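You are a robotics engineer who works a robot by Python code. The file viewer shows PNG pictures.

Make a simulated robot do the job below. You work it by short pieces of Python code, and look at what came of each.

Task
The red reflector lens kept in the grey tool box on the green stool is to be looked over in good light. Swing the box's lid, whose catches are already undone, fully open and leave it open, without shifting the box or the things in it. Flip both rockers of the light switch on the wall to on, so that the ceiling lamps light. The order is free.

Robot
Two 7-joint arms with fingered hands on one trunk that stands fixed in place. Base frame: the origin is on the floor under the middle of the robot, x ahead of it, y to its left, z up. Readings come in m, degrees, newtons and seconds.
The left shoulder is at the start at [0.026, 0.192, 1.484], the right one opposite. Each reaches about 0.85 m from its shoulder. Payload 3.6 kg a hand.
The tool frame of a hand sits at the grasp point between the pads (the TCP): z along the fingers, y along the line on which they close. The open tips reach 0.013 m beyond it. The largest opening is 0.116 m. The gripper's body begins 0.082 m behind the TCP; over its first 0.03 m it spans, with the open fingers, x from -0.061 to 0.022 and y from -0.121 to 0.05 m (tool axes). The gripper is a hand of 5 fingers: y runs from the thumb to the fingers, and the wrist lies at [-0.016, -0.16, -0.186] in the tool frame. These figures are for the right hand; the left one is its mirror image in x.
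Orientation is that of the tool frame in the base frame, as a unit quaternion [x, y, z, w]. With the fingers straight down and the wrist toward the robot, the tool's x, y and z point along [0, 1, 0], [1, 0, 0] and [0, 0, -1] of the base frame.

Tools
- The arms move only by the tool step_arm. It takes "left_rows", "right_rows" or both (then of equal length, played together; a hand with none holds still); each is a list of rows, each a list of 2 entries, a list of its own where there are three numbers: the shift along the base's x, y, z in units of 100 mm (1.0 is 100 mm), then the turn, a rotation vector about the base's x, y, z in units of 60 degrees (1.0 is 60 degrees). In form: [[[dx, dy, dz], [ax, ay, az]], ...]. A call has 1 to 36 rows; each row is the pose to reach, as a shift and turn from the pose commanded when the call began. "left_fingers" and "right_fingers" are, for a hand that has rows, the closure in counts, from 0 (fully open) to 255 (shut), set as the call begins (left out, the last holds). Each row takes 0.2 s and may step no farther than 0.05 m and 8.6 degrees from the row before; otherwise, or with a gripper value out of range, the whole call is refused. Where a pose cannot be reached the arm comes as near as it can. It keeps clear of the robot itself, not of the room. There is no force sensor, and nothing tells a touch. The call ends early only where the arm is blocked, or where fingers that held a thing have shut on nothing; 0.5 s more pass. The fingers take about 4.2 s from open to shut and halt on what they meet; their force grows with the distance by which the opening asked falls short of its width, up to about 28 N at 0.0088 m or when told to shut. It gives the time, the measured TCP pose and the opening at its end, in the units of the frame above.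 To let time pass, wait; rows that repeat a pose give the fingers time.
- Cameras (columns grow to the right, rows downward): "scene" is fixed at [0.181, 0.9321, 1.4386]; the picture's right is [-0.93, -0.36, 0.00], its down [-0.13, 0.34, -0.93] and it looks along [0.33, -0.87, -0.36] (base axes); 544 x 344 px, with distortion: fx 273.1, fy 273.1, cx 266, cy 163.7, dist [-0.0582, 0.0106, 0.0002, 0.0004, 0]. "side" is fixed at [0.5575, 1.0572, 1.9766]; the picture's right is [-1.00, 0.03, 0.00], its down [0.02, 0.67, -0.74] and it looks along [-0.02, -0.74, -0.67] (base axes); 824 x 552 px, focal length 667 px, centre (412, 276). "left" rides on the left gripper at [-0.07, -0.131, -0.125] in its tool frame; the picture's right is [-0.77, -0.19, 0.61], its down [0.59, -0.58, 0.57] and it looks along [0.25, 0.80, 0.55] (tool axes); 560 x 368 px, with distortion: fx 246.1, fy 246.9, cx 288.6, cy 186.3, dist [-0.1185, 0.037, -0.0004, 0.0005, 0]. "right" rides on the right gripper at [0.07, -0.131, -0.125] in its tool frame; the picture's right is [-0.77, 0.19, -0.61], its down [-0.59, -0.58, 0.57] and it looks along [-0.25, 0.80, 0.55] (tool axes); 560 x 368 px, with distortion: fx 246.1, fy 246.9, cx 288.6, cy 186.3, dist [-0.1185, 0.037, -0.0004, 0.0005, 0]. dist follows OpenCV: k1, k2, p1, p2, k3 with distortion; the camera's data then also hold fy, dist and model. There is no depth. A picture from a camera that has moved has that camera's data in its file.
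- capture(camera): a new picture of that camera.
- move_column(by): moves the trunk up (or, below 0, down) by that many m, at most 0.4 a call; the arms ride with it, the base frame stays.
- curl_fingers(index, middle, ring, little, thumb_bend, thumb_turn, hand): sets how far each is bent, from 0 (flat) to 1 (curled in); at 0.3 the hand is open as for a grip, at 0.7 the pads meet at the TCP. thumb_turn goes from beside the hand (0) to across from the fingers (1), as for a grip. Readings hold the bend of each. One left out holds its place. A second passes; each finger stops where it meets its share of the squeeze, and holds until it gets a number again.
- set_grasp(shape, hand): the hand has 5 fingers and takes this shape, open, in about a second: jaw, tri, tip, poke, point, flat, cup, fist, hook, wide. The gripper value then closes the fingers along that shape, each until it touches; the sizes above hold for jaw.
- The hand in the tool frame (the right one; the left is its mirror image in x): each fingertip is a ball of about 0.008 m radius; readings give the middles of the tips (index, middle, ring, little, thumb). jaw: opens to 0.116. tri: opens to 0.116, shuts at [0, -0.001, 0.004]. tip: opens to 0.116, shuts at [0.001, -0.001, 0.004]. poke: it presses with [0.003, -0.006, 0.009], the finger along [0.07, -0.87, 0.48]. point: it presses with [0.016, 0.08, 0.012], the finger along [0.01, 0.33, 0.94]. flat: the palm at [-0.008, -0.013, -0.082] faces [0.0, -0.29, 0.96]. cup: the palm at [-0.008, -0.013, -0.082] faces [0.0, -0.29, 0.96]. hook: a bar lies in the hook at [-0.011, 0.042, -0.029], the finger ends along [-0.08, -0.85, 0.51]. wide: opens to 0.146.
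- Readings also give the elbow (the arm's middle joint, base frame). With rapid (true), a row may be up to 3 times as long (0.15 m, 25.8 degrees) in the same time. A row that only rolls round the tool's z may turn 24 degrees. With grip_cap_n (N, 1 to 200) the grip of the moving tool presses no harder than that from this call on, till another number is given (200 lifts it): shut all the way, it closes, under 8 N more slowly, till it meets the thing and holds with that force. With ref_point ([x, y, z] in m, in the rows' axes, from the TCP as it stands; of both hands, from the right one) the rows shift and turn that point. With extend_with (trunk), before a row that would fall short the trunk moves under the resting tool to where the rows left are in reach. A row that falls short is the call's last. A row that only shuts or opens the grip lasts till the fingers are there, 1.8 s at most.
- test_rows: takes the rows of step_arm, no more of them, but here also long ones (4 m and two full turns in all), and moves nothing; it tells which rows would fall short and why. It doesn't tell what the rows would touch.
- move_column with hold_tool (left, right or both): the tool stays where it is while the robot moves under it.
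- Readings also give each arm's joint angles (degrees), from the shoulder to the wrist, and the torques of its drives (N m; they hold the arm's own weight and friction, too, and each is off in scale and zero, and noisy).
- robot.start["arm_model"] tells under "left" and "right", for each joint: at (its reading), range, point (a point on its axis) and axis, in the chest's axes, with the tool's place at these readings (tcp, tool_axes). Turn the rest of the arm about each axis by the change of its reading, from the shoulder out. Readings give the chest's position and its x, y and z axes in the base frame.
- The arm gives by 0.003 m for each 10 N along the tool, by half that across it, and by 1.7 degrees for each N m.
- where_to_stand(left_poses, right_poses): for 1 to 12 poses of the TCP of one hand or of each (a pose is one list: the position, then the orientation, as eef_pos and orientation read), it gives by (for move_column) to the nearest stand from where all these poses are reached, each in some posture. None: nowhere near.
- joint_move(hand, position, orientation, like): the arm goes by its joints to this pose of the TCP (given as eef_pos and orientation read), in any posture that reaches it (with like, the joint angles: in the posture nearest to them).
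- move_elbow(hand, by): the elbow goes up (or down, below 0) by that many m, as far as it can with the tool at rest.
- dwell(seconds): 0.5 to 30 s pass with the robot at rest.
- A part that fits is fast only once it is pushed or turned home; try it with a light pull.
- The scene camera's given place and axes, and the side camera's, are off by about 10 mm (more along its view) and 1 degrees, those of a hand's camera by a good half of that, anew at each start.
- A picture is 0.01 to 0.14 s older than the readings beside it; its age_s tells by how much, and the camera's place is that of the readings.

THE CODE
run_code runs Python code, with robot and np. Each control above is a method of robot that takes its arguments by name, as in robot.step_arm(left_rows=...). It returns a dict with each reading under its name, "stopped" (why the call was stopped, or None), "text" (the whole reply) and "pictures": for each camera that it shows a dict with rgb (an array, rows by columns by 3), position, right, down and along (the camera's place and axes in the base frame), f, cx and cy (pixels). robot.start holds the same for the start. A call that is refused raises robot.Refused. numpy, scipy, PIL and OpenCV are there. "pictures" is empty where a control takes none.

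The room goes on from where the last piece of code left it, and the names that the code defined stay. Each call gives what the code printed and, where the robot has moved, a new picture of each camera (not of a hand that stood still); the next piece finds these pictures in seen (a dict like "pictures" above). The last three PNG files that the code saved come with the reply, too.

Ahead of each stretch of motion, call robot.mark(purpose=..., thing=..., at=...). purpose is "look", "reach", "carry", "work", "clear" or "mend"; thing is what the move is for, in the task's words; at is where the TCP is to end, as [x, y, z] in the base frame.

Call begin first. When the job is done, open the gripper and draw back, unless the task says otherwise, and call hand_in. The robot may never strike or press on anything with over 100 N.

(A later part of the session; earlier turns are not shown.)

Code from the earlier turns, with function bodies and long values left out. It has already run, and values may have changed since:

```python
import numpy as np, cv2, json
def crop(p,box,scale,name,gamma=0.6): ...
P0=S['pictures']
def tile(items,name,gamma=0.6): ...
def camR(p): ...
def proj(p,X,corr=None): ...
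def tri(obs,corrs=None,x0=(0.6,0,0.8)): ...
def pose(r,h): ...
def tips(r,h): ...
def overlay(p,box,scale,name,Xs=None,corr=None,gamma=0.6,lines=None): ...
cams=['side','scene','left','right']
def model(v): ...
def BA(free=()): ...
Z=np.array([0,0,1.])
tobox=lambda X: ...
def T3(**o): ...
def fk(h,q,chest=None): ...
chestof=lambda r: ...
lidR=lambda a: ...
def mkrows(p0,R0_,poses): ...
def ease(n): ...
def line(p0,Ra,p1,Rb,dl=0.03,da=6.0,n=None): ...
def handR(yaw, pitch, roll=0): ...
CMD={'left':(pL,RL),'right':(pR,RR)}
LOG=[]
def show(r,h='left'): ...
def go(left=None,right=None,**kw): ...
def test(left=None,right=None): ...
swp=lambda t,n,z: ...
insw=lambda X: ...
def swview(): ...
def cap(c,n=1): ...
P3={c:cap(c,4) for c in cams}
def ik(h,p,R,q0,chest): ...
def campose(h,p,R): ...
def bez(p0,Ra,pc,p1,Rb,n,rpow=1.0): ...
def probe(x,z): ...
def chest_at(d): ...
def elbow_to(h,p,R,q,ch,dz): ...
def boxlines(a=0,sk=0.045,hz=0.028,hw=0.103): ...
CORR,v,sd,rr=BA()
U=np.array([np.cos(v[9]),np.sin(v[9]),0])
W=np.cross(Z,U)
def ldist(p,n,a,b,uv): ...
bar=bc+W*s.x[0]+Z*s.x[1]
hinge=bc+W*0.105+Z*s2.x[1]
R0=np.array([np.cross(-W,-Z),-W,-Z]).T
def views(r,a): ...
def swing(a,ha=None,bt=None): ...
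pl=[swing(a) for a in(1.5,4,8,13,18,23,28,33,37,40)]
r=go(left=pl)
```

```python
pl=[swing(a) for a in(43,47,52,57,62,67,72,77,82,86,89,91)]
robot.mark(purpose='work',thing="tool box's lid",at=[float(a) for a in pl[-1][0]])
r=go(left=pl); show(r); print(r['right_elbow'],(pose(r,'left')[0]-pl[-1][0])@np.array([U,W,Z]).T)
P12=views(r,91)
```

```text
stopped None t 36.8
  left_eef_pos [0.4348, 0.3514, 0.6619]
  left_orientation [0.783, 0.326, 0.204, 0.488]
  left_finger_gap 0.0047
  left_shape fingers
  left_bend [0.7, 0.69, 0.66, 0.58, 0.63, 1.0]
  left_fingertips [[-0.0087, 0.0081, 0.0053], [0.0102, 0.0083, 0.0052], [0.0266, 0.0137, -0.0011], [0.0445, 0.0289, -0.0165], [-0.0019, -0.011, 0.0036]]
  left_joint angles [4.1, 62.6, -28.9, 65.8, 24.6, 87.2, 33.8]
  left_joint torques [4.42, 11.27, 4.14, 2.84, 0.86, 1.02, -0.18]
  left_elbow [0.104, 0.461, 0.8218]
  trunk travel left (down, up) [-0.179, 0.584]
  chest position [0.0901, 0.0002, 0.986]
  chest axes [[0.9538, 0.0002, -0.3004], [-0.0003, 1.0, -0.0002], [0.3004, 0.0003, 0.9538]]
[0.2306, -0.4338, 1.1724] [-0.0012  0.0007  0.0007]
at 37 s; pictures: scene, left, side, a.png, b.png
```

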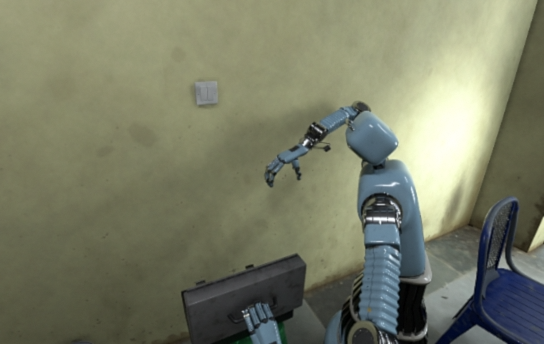

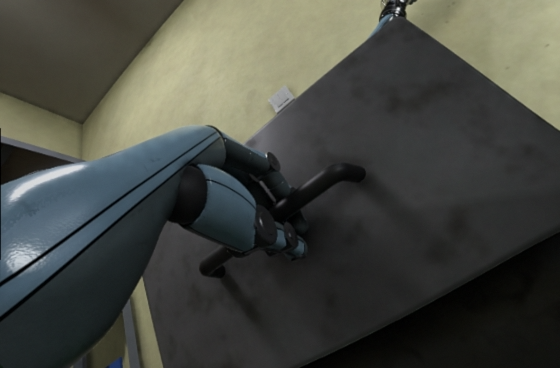

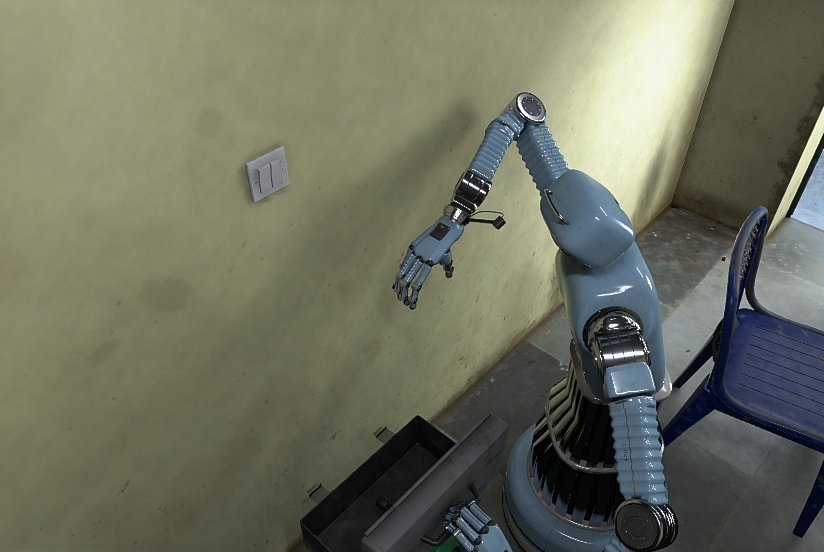

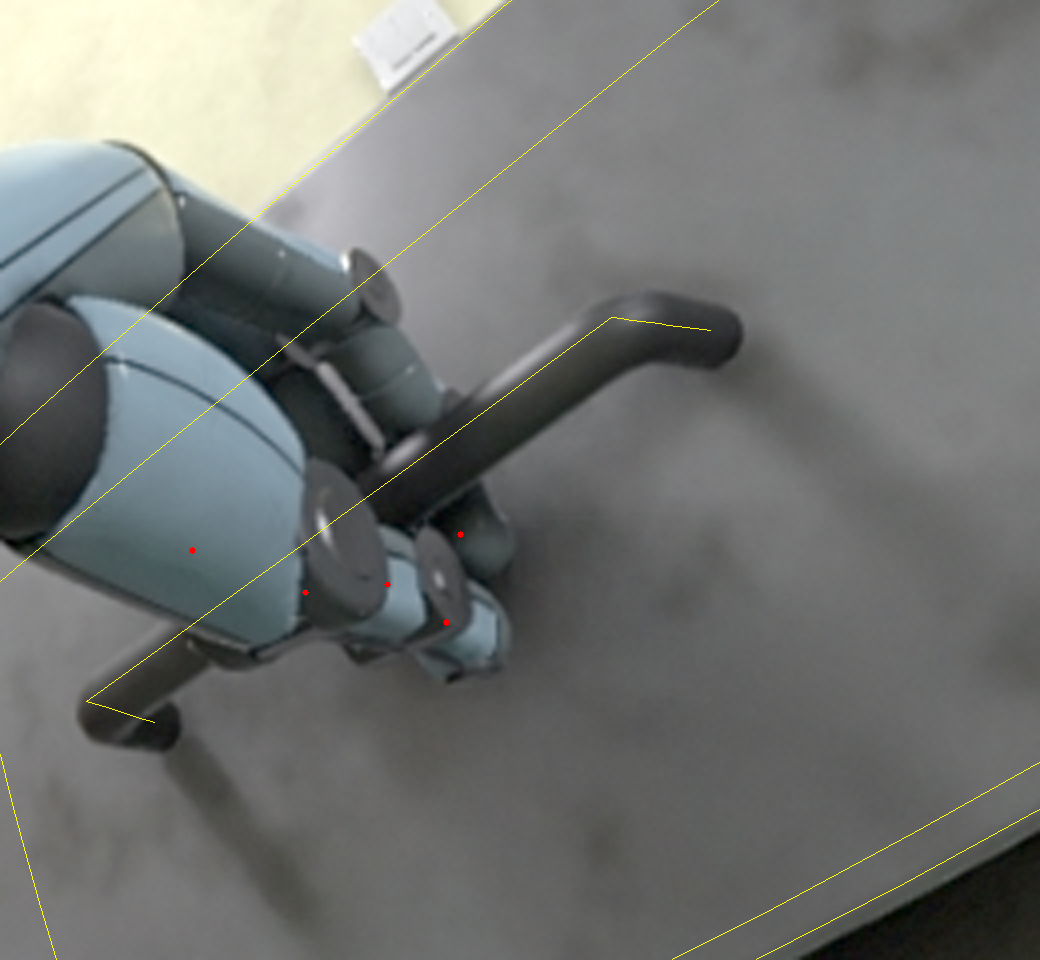

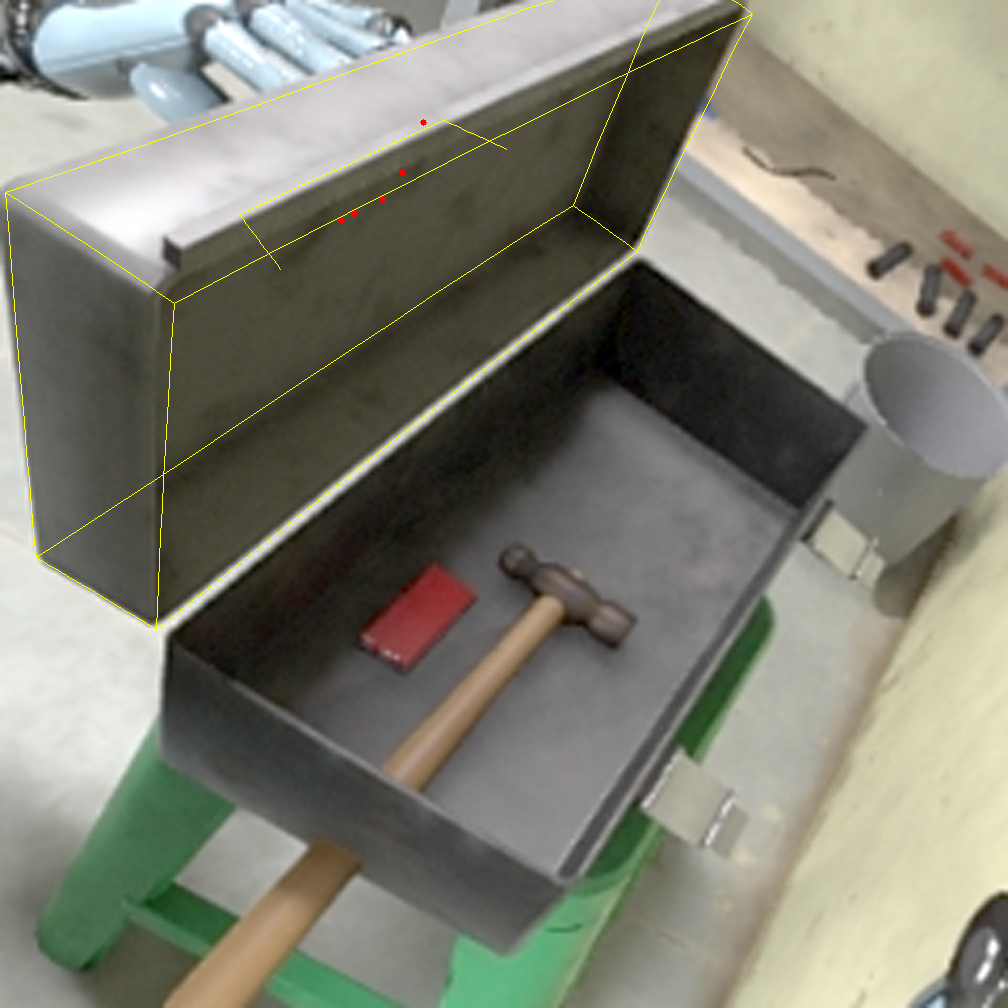

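```python
pl=[swing(a,bt=np.array([0.008,y,z])) for a,y,z in zip((91.5,92.5,93.7,95,96.3,97.6,99,100.2,101),(.0075,.006,.0045,.003,.0015,0,-.001,-.002,-.002),(-.017,-.017,-.016,-.014,-.012,-.0095,-.007,-.005,-.004))]
robot.mark(purpose='work',thing="tool box's lid",at=[float(a) for a in pl[-1][0]])
r=go(left=pl,left_fingers=167); show(r); print(r['right_elbow'],(pose(r,'left')[0]-pl[-1][0])@np.array([U,W,Z]).T)
def views(r,a):
    Pn={c:cap(c,2) for c in cams}
    ls=boxlines(a,0.054,0.0323,0.105)
    overlay(Pn['left'],(180,90,440,330),4,'a.png',tips(r,'left'),CORR['left'],lines=ls)
    overlay(Pn['right'],(0,50,260,310),4,'b.png',None,CORR['right'],lines=ls)
    overlay(Pn['side'],(280,385,560,552),4,'c.png',None,CORR['side'],lines=ls)
    return Pn
P13=views(r,101)
```

```text
stopped None t 39.1
  left_eef_pos [0.4188, 0.3698, 0.6593]
  left_orientation [0.77, 0.323, 0.212, 0.508]
  left_finger_gap 0.0388
  left_shape jaw
  left_bend [0.56, 0.57, 0.57, 0.56, 0.56, 1.0]
  left_fingertips [[-0.0087, 0.0272, 0.0053], [0.0104, 0.027, 0.0056], [0.0275, 0.0284, -0.0012], [0.0441, 0.0307, -0.016], [0.0001, -0.0286, 0.0039]]
  left_joint angles [4.7, 60.3, -28.8, 59.1, 24.6, 94.4, 35.6]
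  left_joint torques [3.42, 11.28, 3.83, 2.69, 0.75, 1.4, -0.09]
  left_elbow [0.1052, 0.4547, 0.8102]
  trunk travel left (down, up) [-0.179, 0.584]
  chest position [0.0903, 0.0003, 0.986]
  chest axes [[0.9537, 0.0, -0.3006], [-0.0001, 1.0, -0.0004], [0.3006, 0.0004, 0.9537]]
[0.2306, -0.4338, 1.1724] [0.0006 0.0012 0.    ]
at 39 s; pictures: scene, left, side, a.png, b.png, c.png
```

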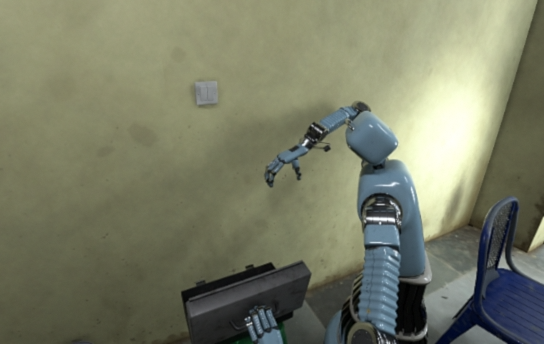

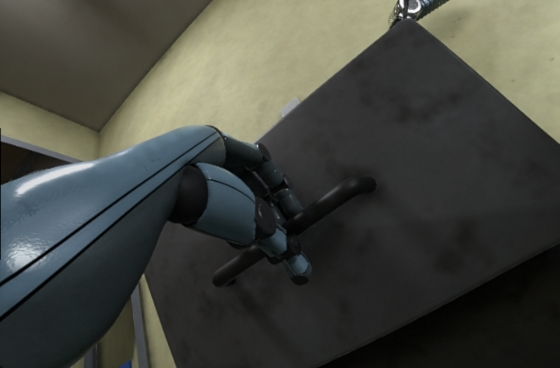

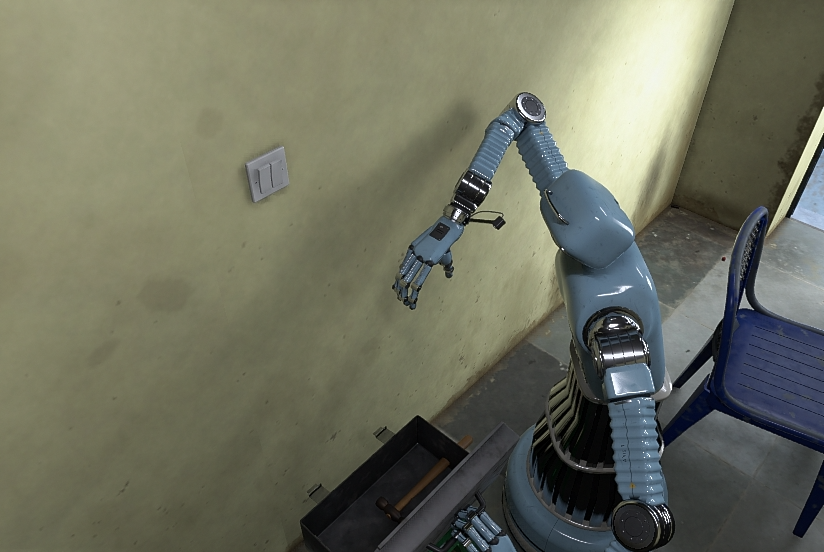

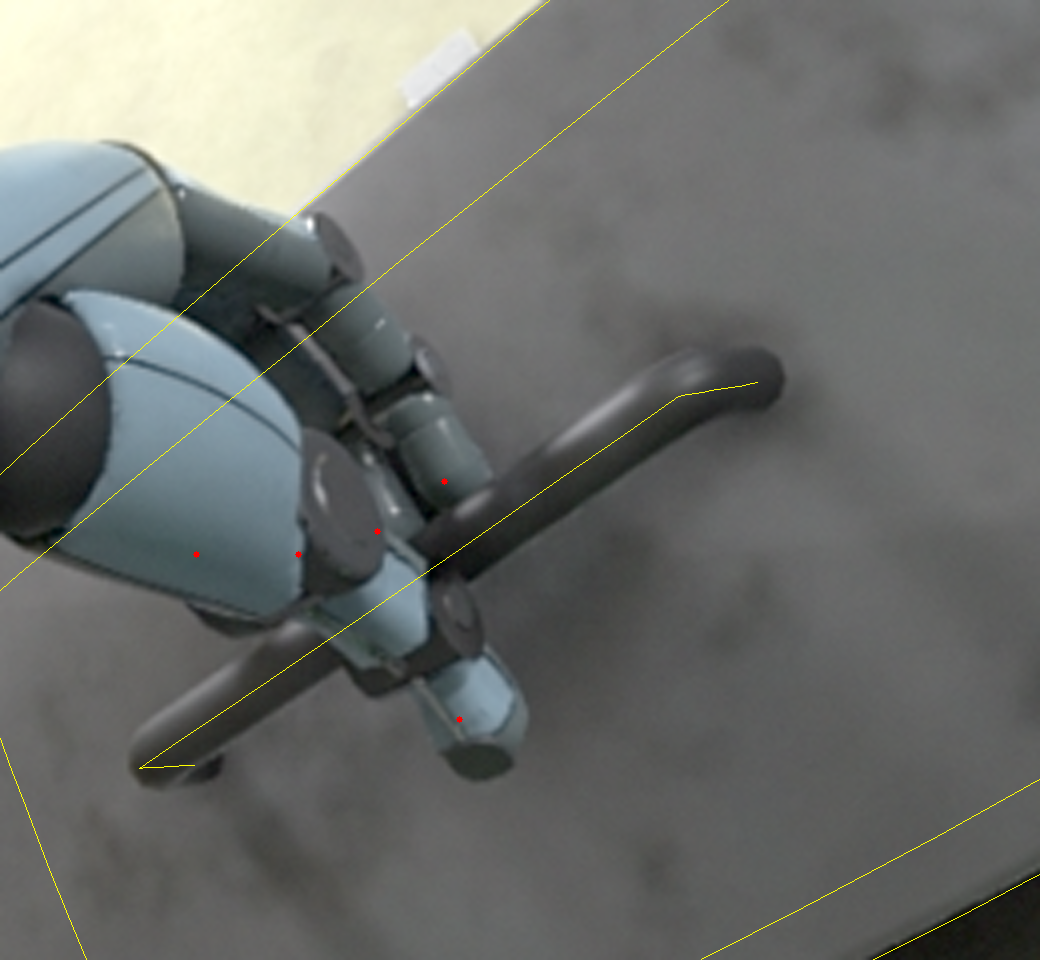

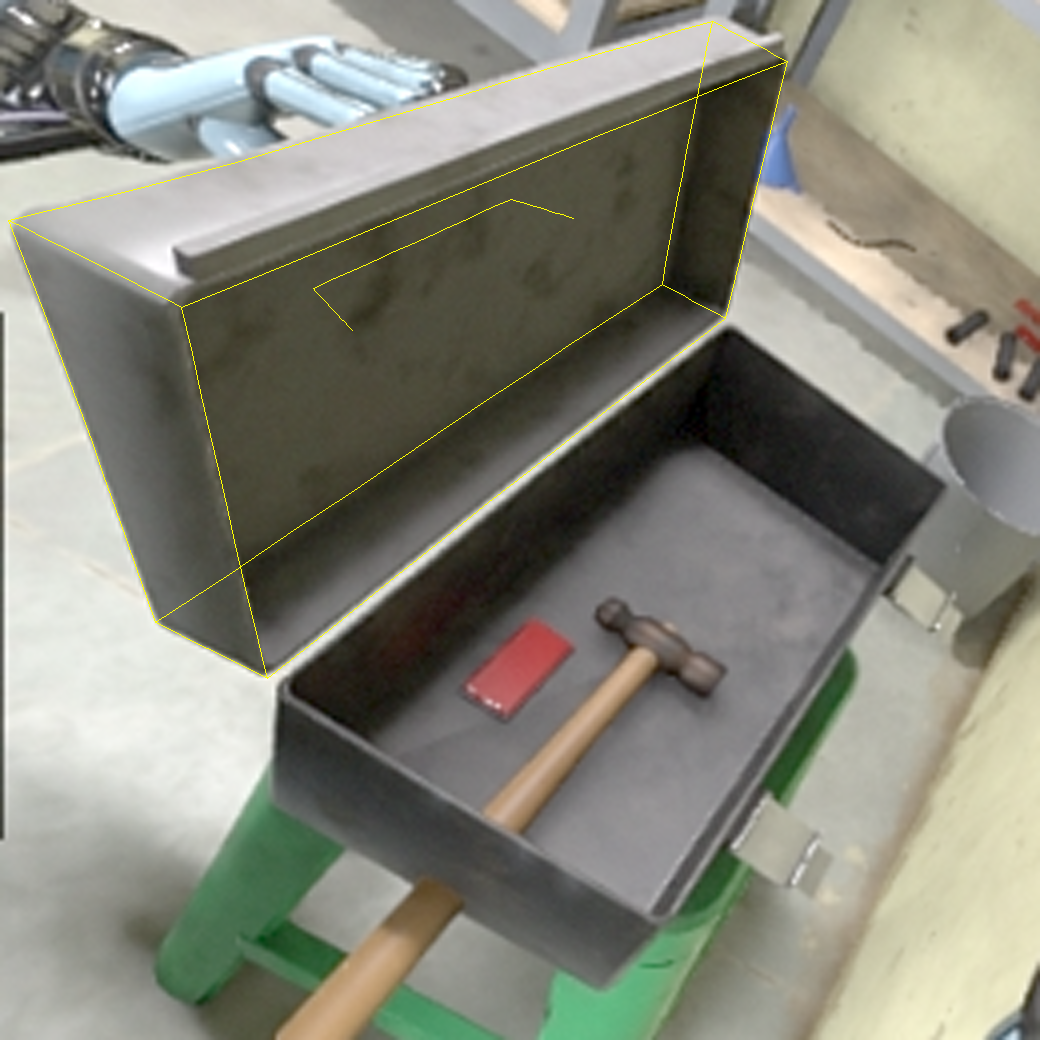

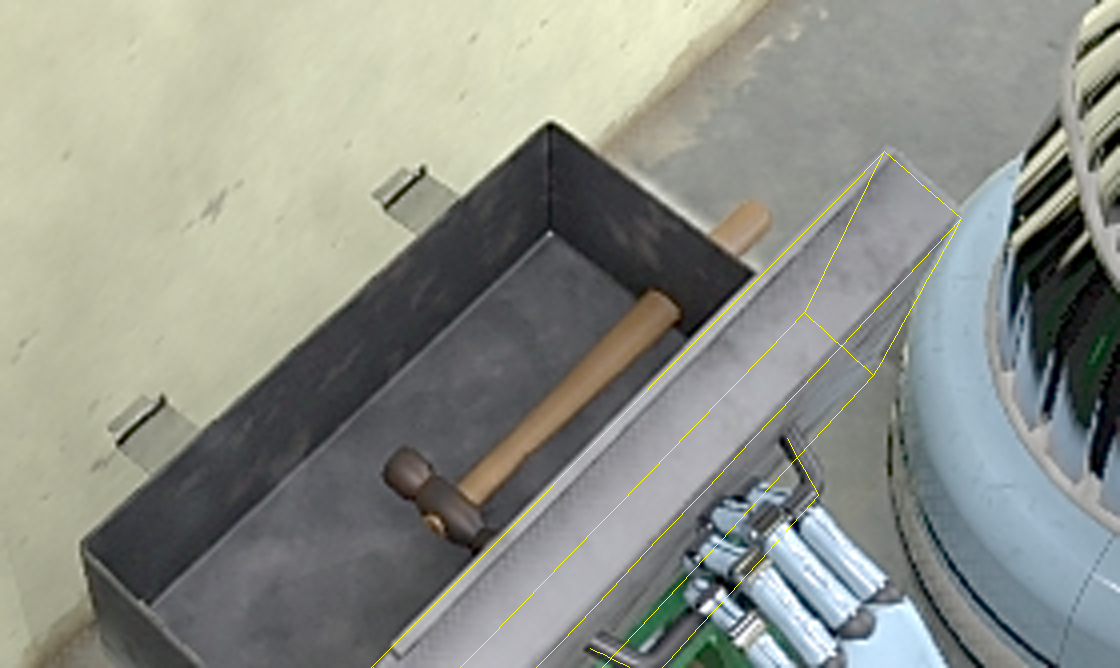

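```python
dback=W*np.cos(np.radians(8))-Z*np.sin(np.radians(8))
pl=line(*CMD['left'],CMD['left'][0]+dback*0.055,CMD['left'][1],n=11)
robot.mark(purpose='work',thing="tool box's lid",at=[float(a) for a in pl[-1][0]])
r=go(left=pl,left_fingers=120); show(r); print(r['right_elbow'],(pose(r,'left')[0]-pl[-1][0])@np.array([U,W,Z]).T)
def contact_angle(r):
    for a in np.arange(80,160,0.5):
        if min((tips(r,'left')-hinge)@(lidR(a)@Z))-0.054<0.008: return a
print(contact_angle(LOG[-2]),contact_angle(r))
P14=views(r,105)
```

```text
stopped None t 42.5
  left_eef_pos [0.3815, 0.4066, 0.6497]
  left_orientation [0.771, 0.322, 0.211, 0.508]
  left_finger_gap 0.0625
  left_shape jaw
  left_bend [0.49, 0.48, 0.49, 0.49, 0.48, 1.0]
  left_fingertips [[-0.0091, 0.0374, 0.0049], [0.0104, 0.0396, 0.0049], [0.0289, 0.0387, -0.0016], [0.0442, 0.0415, -0.0163], [-0.0002, -0.0391, 0.0049]]
  left_joint angles [4.7, 58.6, -29.0, 47.3, 24.1, 104.7, 39.2]
  left_joint torques [2.38, 12.17, 3.15, 1.44, 0.92, 1.3, -0.14]
  left_elbow [0.1034, 0.4492, 0.8008]
  trunk travel left (down, up) [-0.179, 0.584]
  chest position [0.0903, 0.0002, 0.986]
  chest axes [[0.9537, 0.0, -0.3007], [0.0, 1.0, -0.0002], [0.3007, 0.0002, 0.9537]]
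[0.2306, -0.4338, 1.1724] [ 0.0005 -0.0009 -0.0019]
102.0 119.5
at 42 s; pictures: scene, left, side, a.png, b.png, c.png
```

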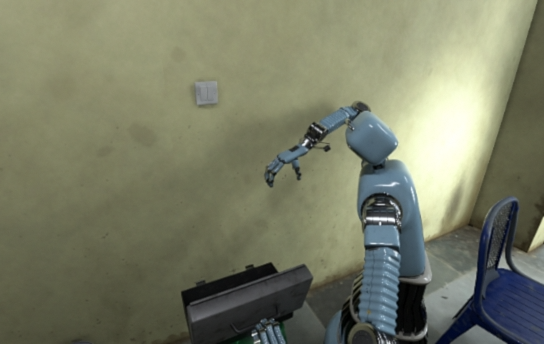

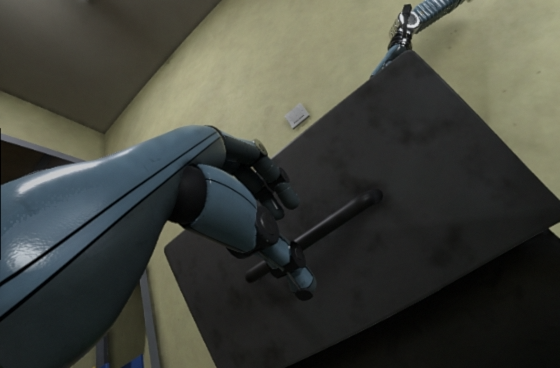

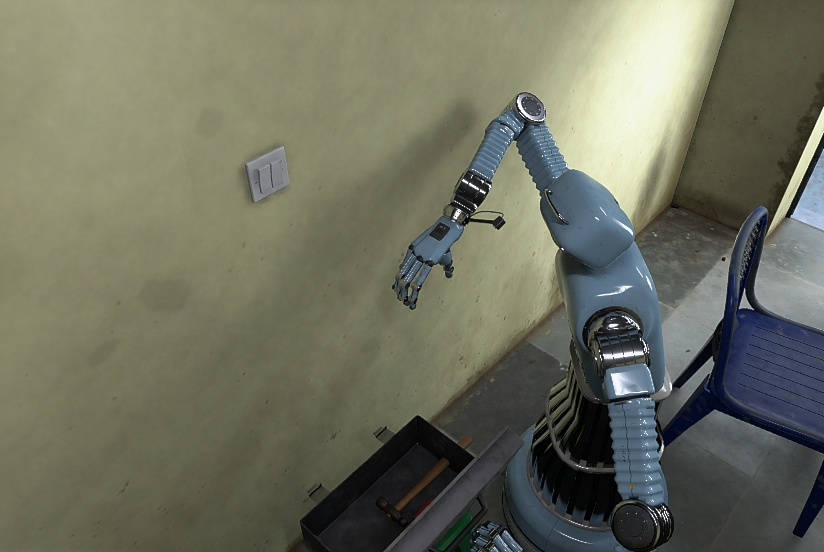

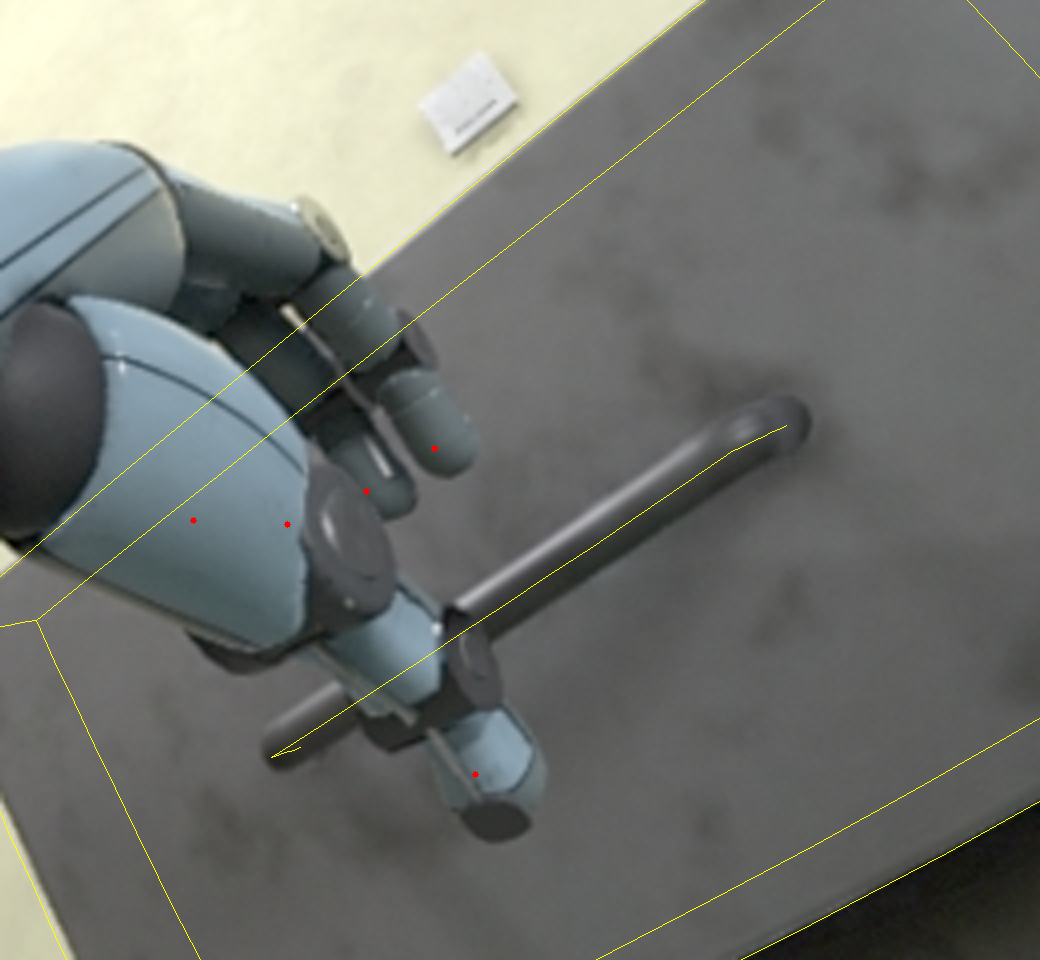

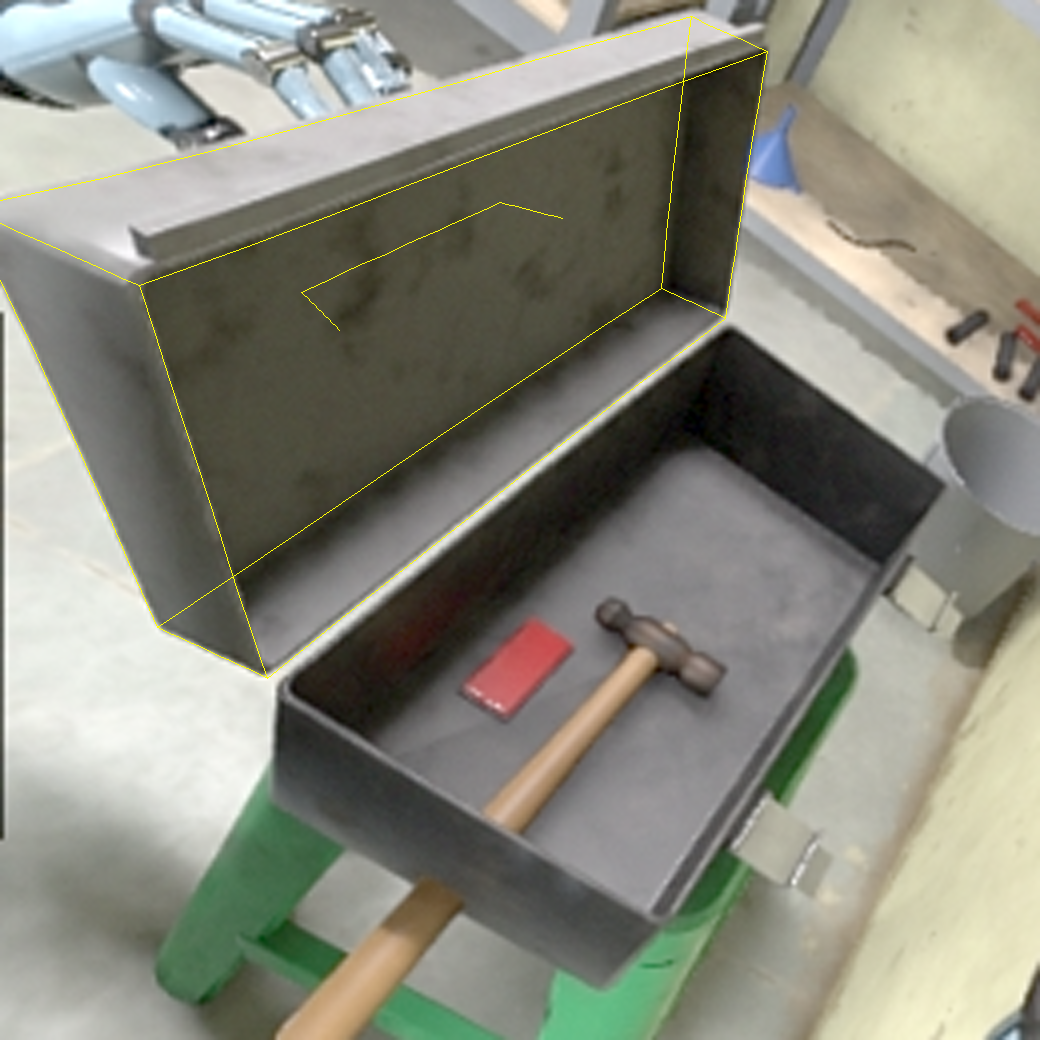

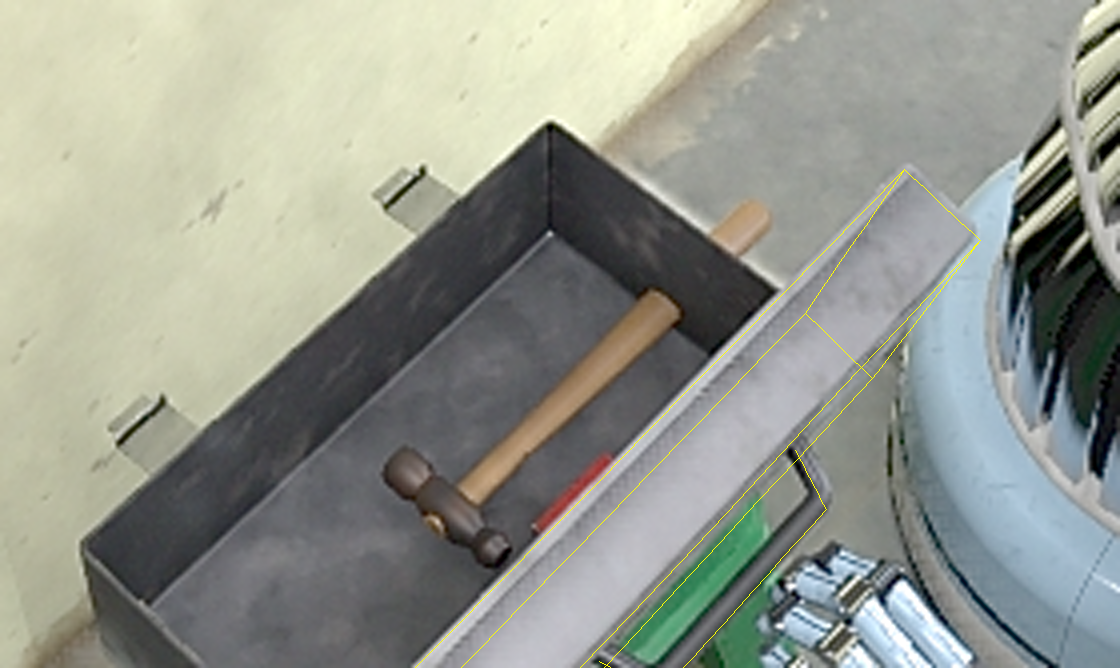

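```python
p0,Ra=CMD['left']
pl=bez(p0,Ra,p0+W*0.06+Z*0.03,p0+W*0.10+Z*0.14,lidR(52)@R0,9)
tt=test(left=pl); print(tt)
if 'every row is in reach' in tt:
    robot.mark(purpose='clear',thing="tool box's lid",at=[float(a) for a in pl[-1][0]])
    r=go(left=pl,left_fingers=0); show(r); print(r['right_elbow'],tobox(tips(r,'left')))
    P15=views(r,105)
    tile([(P0['side'],(235,135,305,215),7),(P15['side'],(235,135,305,215),7)],'a.png',0.8)
    tile([(P3['side'],(290,400,490,552),3),(P15['side'],(290,400,490,552),3)],'c.png',0.7)
```

```text
every row is in reach
left fingertips at the last pose, as now bent (base frame): [[0.323, 0.452, 0.817], [0.337, 0.465, 0.818], [0.346, 0.481, 0.822], [0.35, 0.5, 0.833], [0.296, 0.492, 0.757]]
stopped None t 44.9
  left_eef_pos [0.3113, 0.4772, 0.7919]
  left_orientation [0.829, 0.346, 0.168, 0.405]
  left_finger_gap 0.1147
  left_shape jaw
  left_bend [0.3, 0.3, 0.3, 0.3, 0.21, 0.98]
  left_fingertips [[-0.0092, 0.0657, 0.004], [0.0088, 0.0657, 0.0041], [0.0277, 0.0669, 0.0005], [0.0442, 0.0659, -0.0192], [0.0005, -0.0648, 0.0041]]
  left_joint angles [-40.8, 93.2, -12.8, 73.0, 44.5, 105.4, 33.5]
  left_joint torques [0.15, 7.2, 2.25, -1.42, 0.8, 1.61, -0.06]
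  left_elbow [0.0716, 0.5024, 1.0092]
  trunk travel left (down, up) [-0.179, 0.584]
  chest position [0.0904, 0.0002, 0.9857]
  chest axes [[0.9536, -0.0002, -0.301], [0.0001, 1.0, -0.0002], [0.301, 0.0002, 0.9536]]
[0.2306, -0.4338, 1.1724] [[-0.0159  0.3148  0.2145]
 [ 0.0021  0.3148  0.2144]
 [ 0.021   0.3169  0.2176]
 [ 0.0375  0.333   0.2289]
 [-0.0064  0.3951  0.1116]]
at 45 s; pictures: scene, left, side, b.png, a.png, c.png
```

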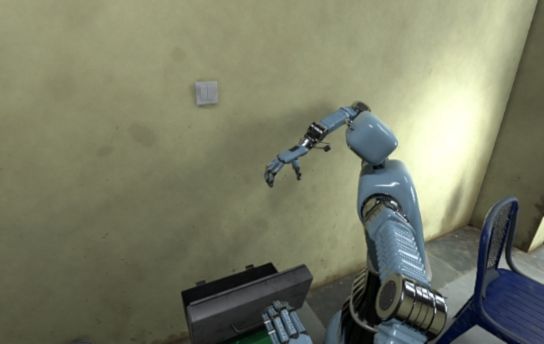

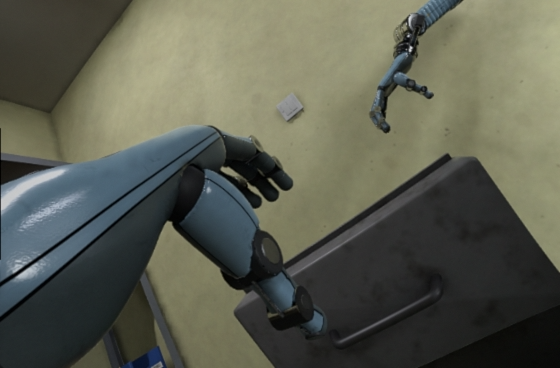

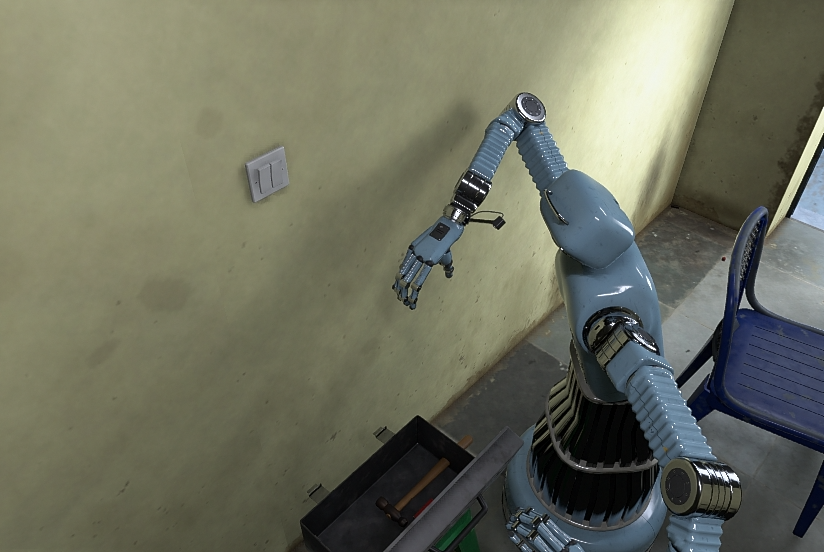

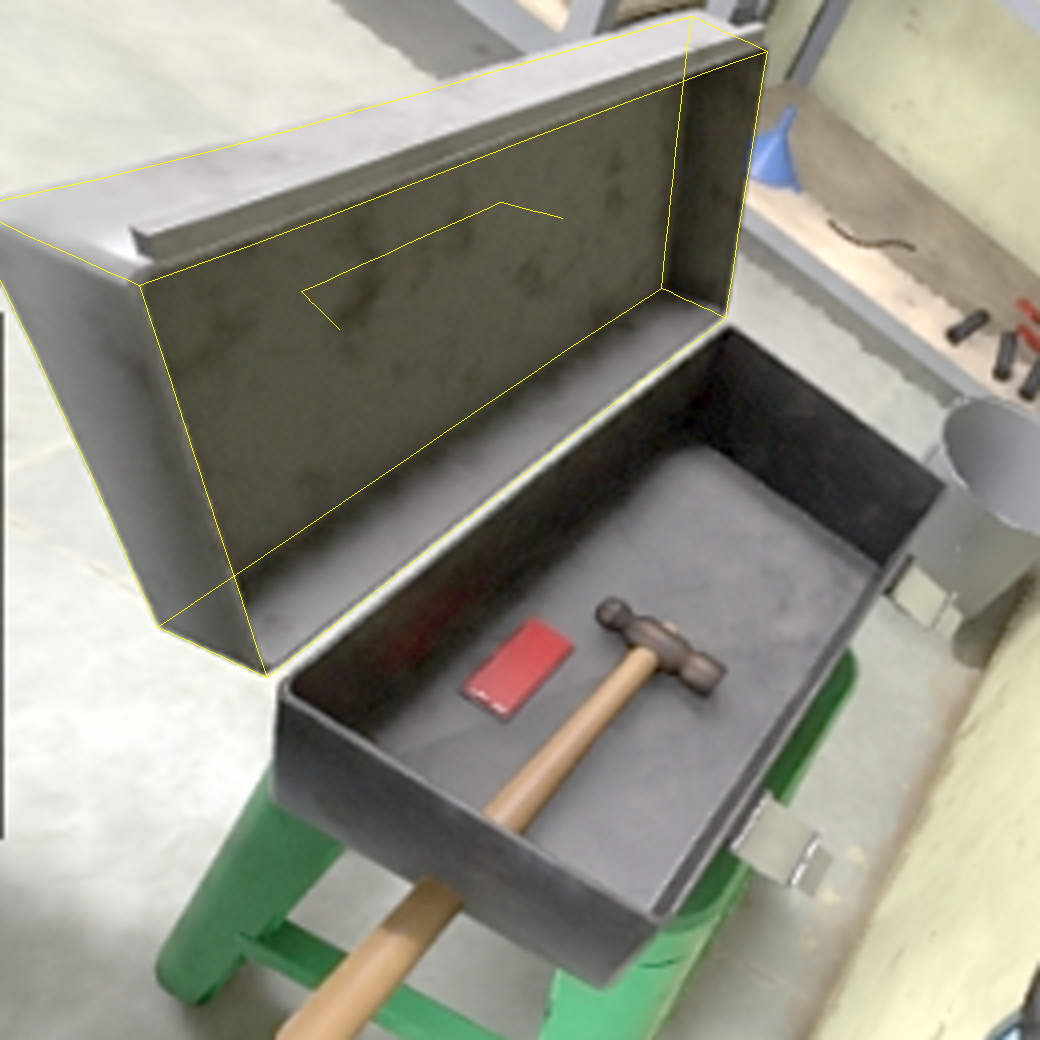

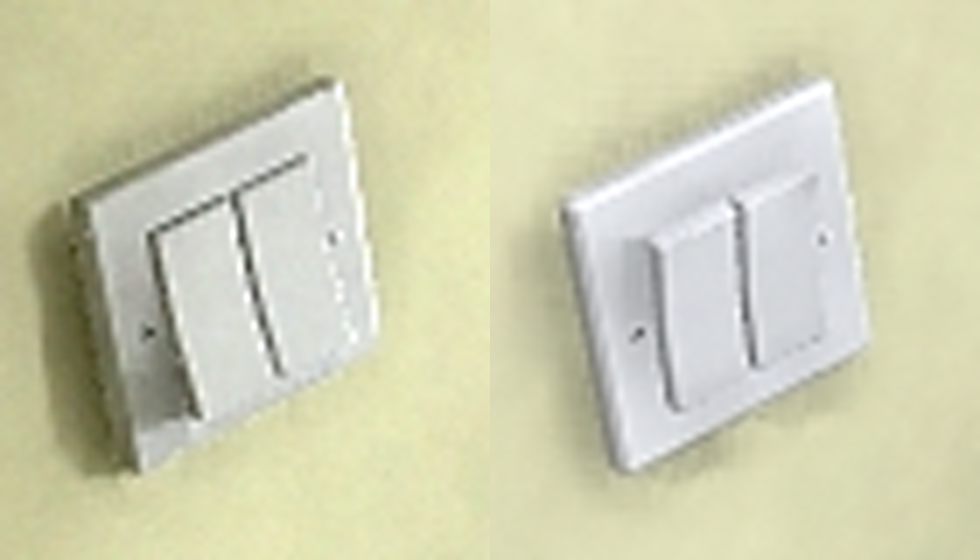

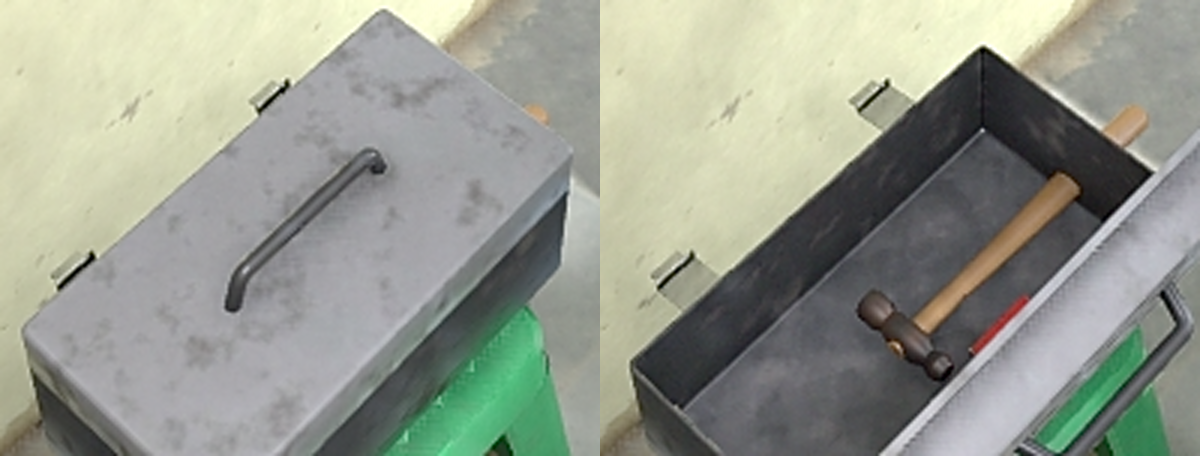

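Request:
hand_in()

```text
Handed in.
```

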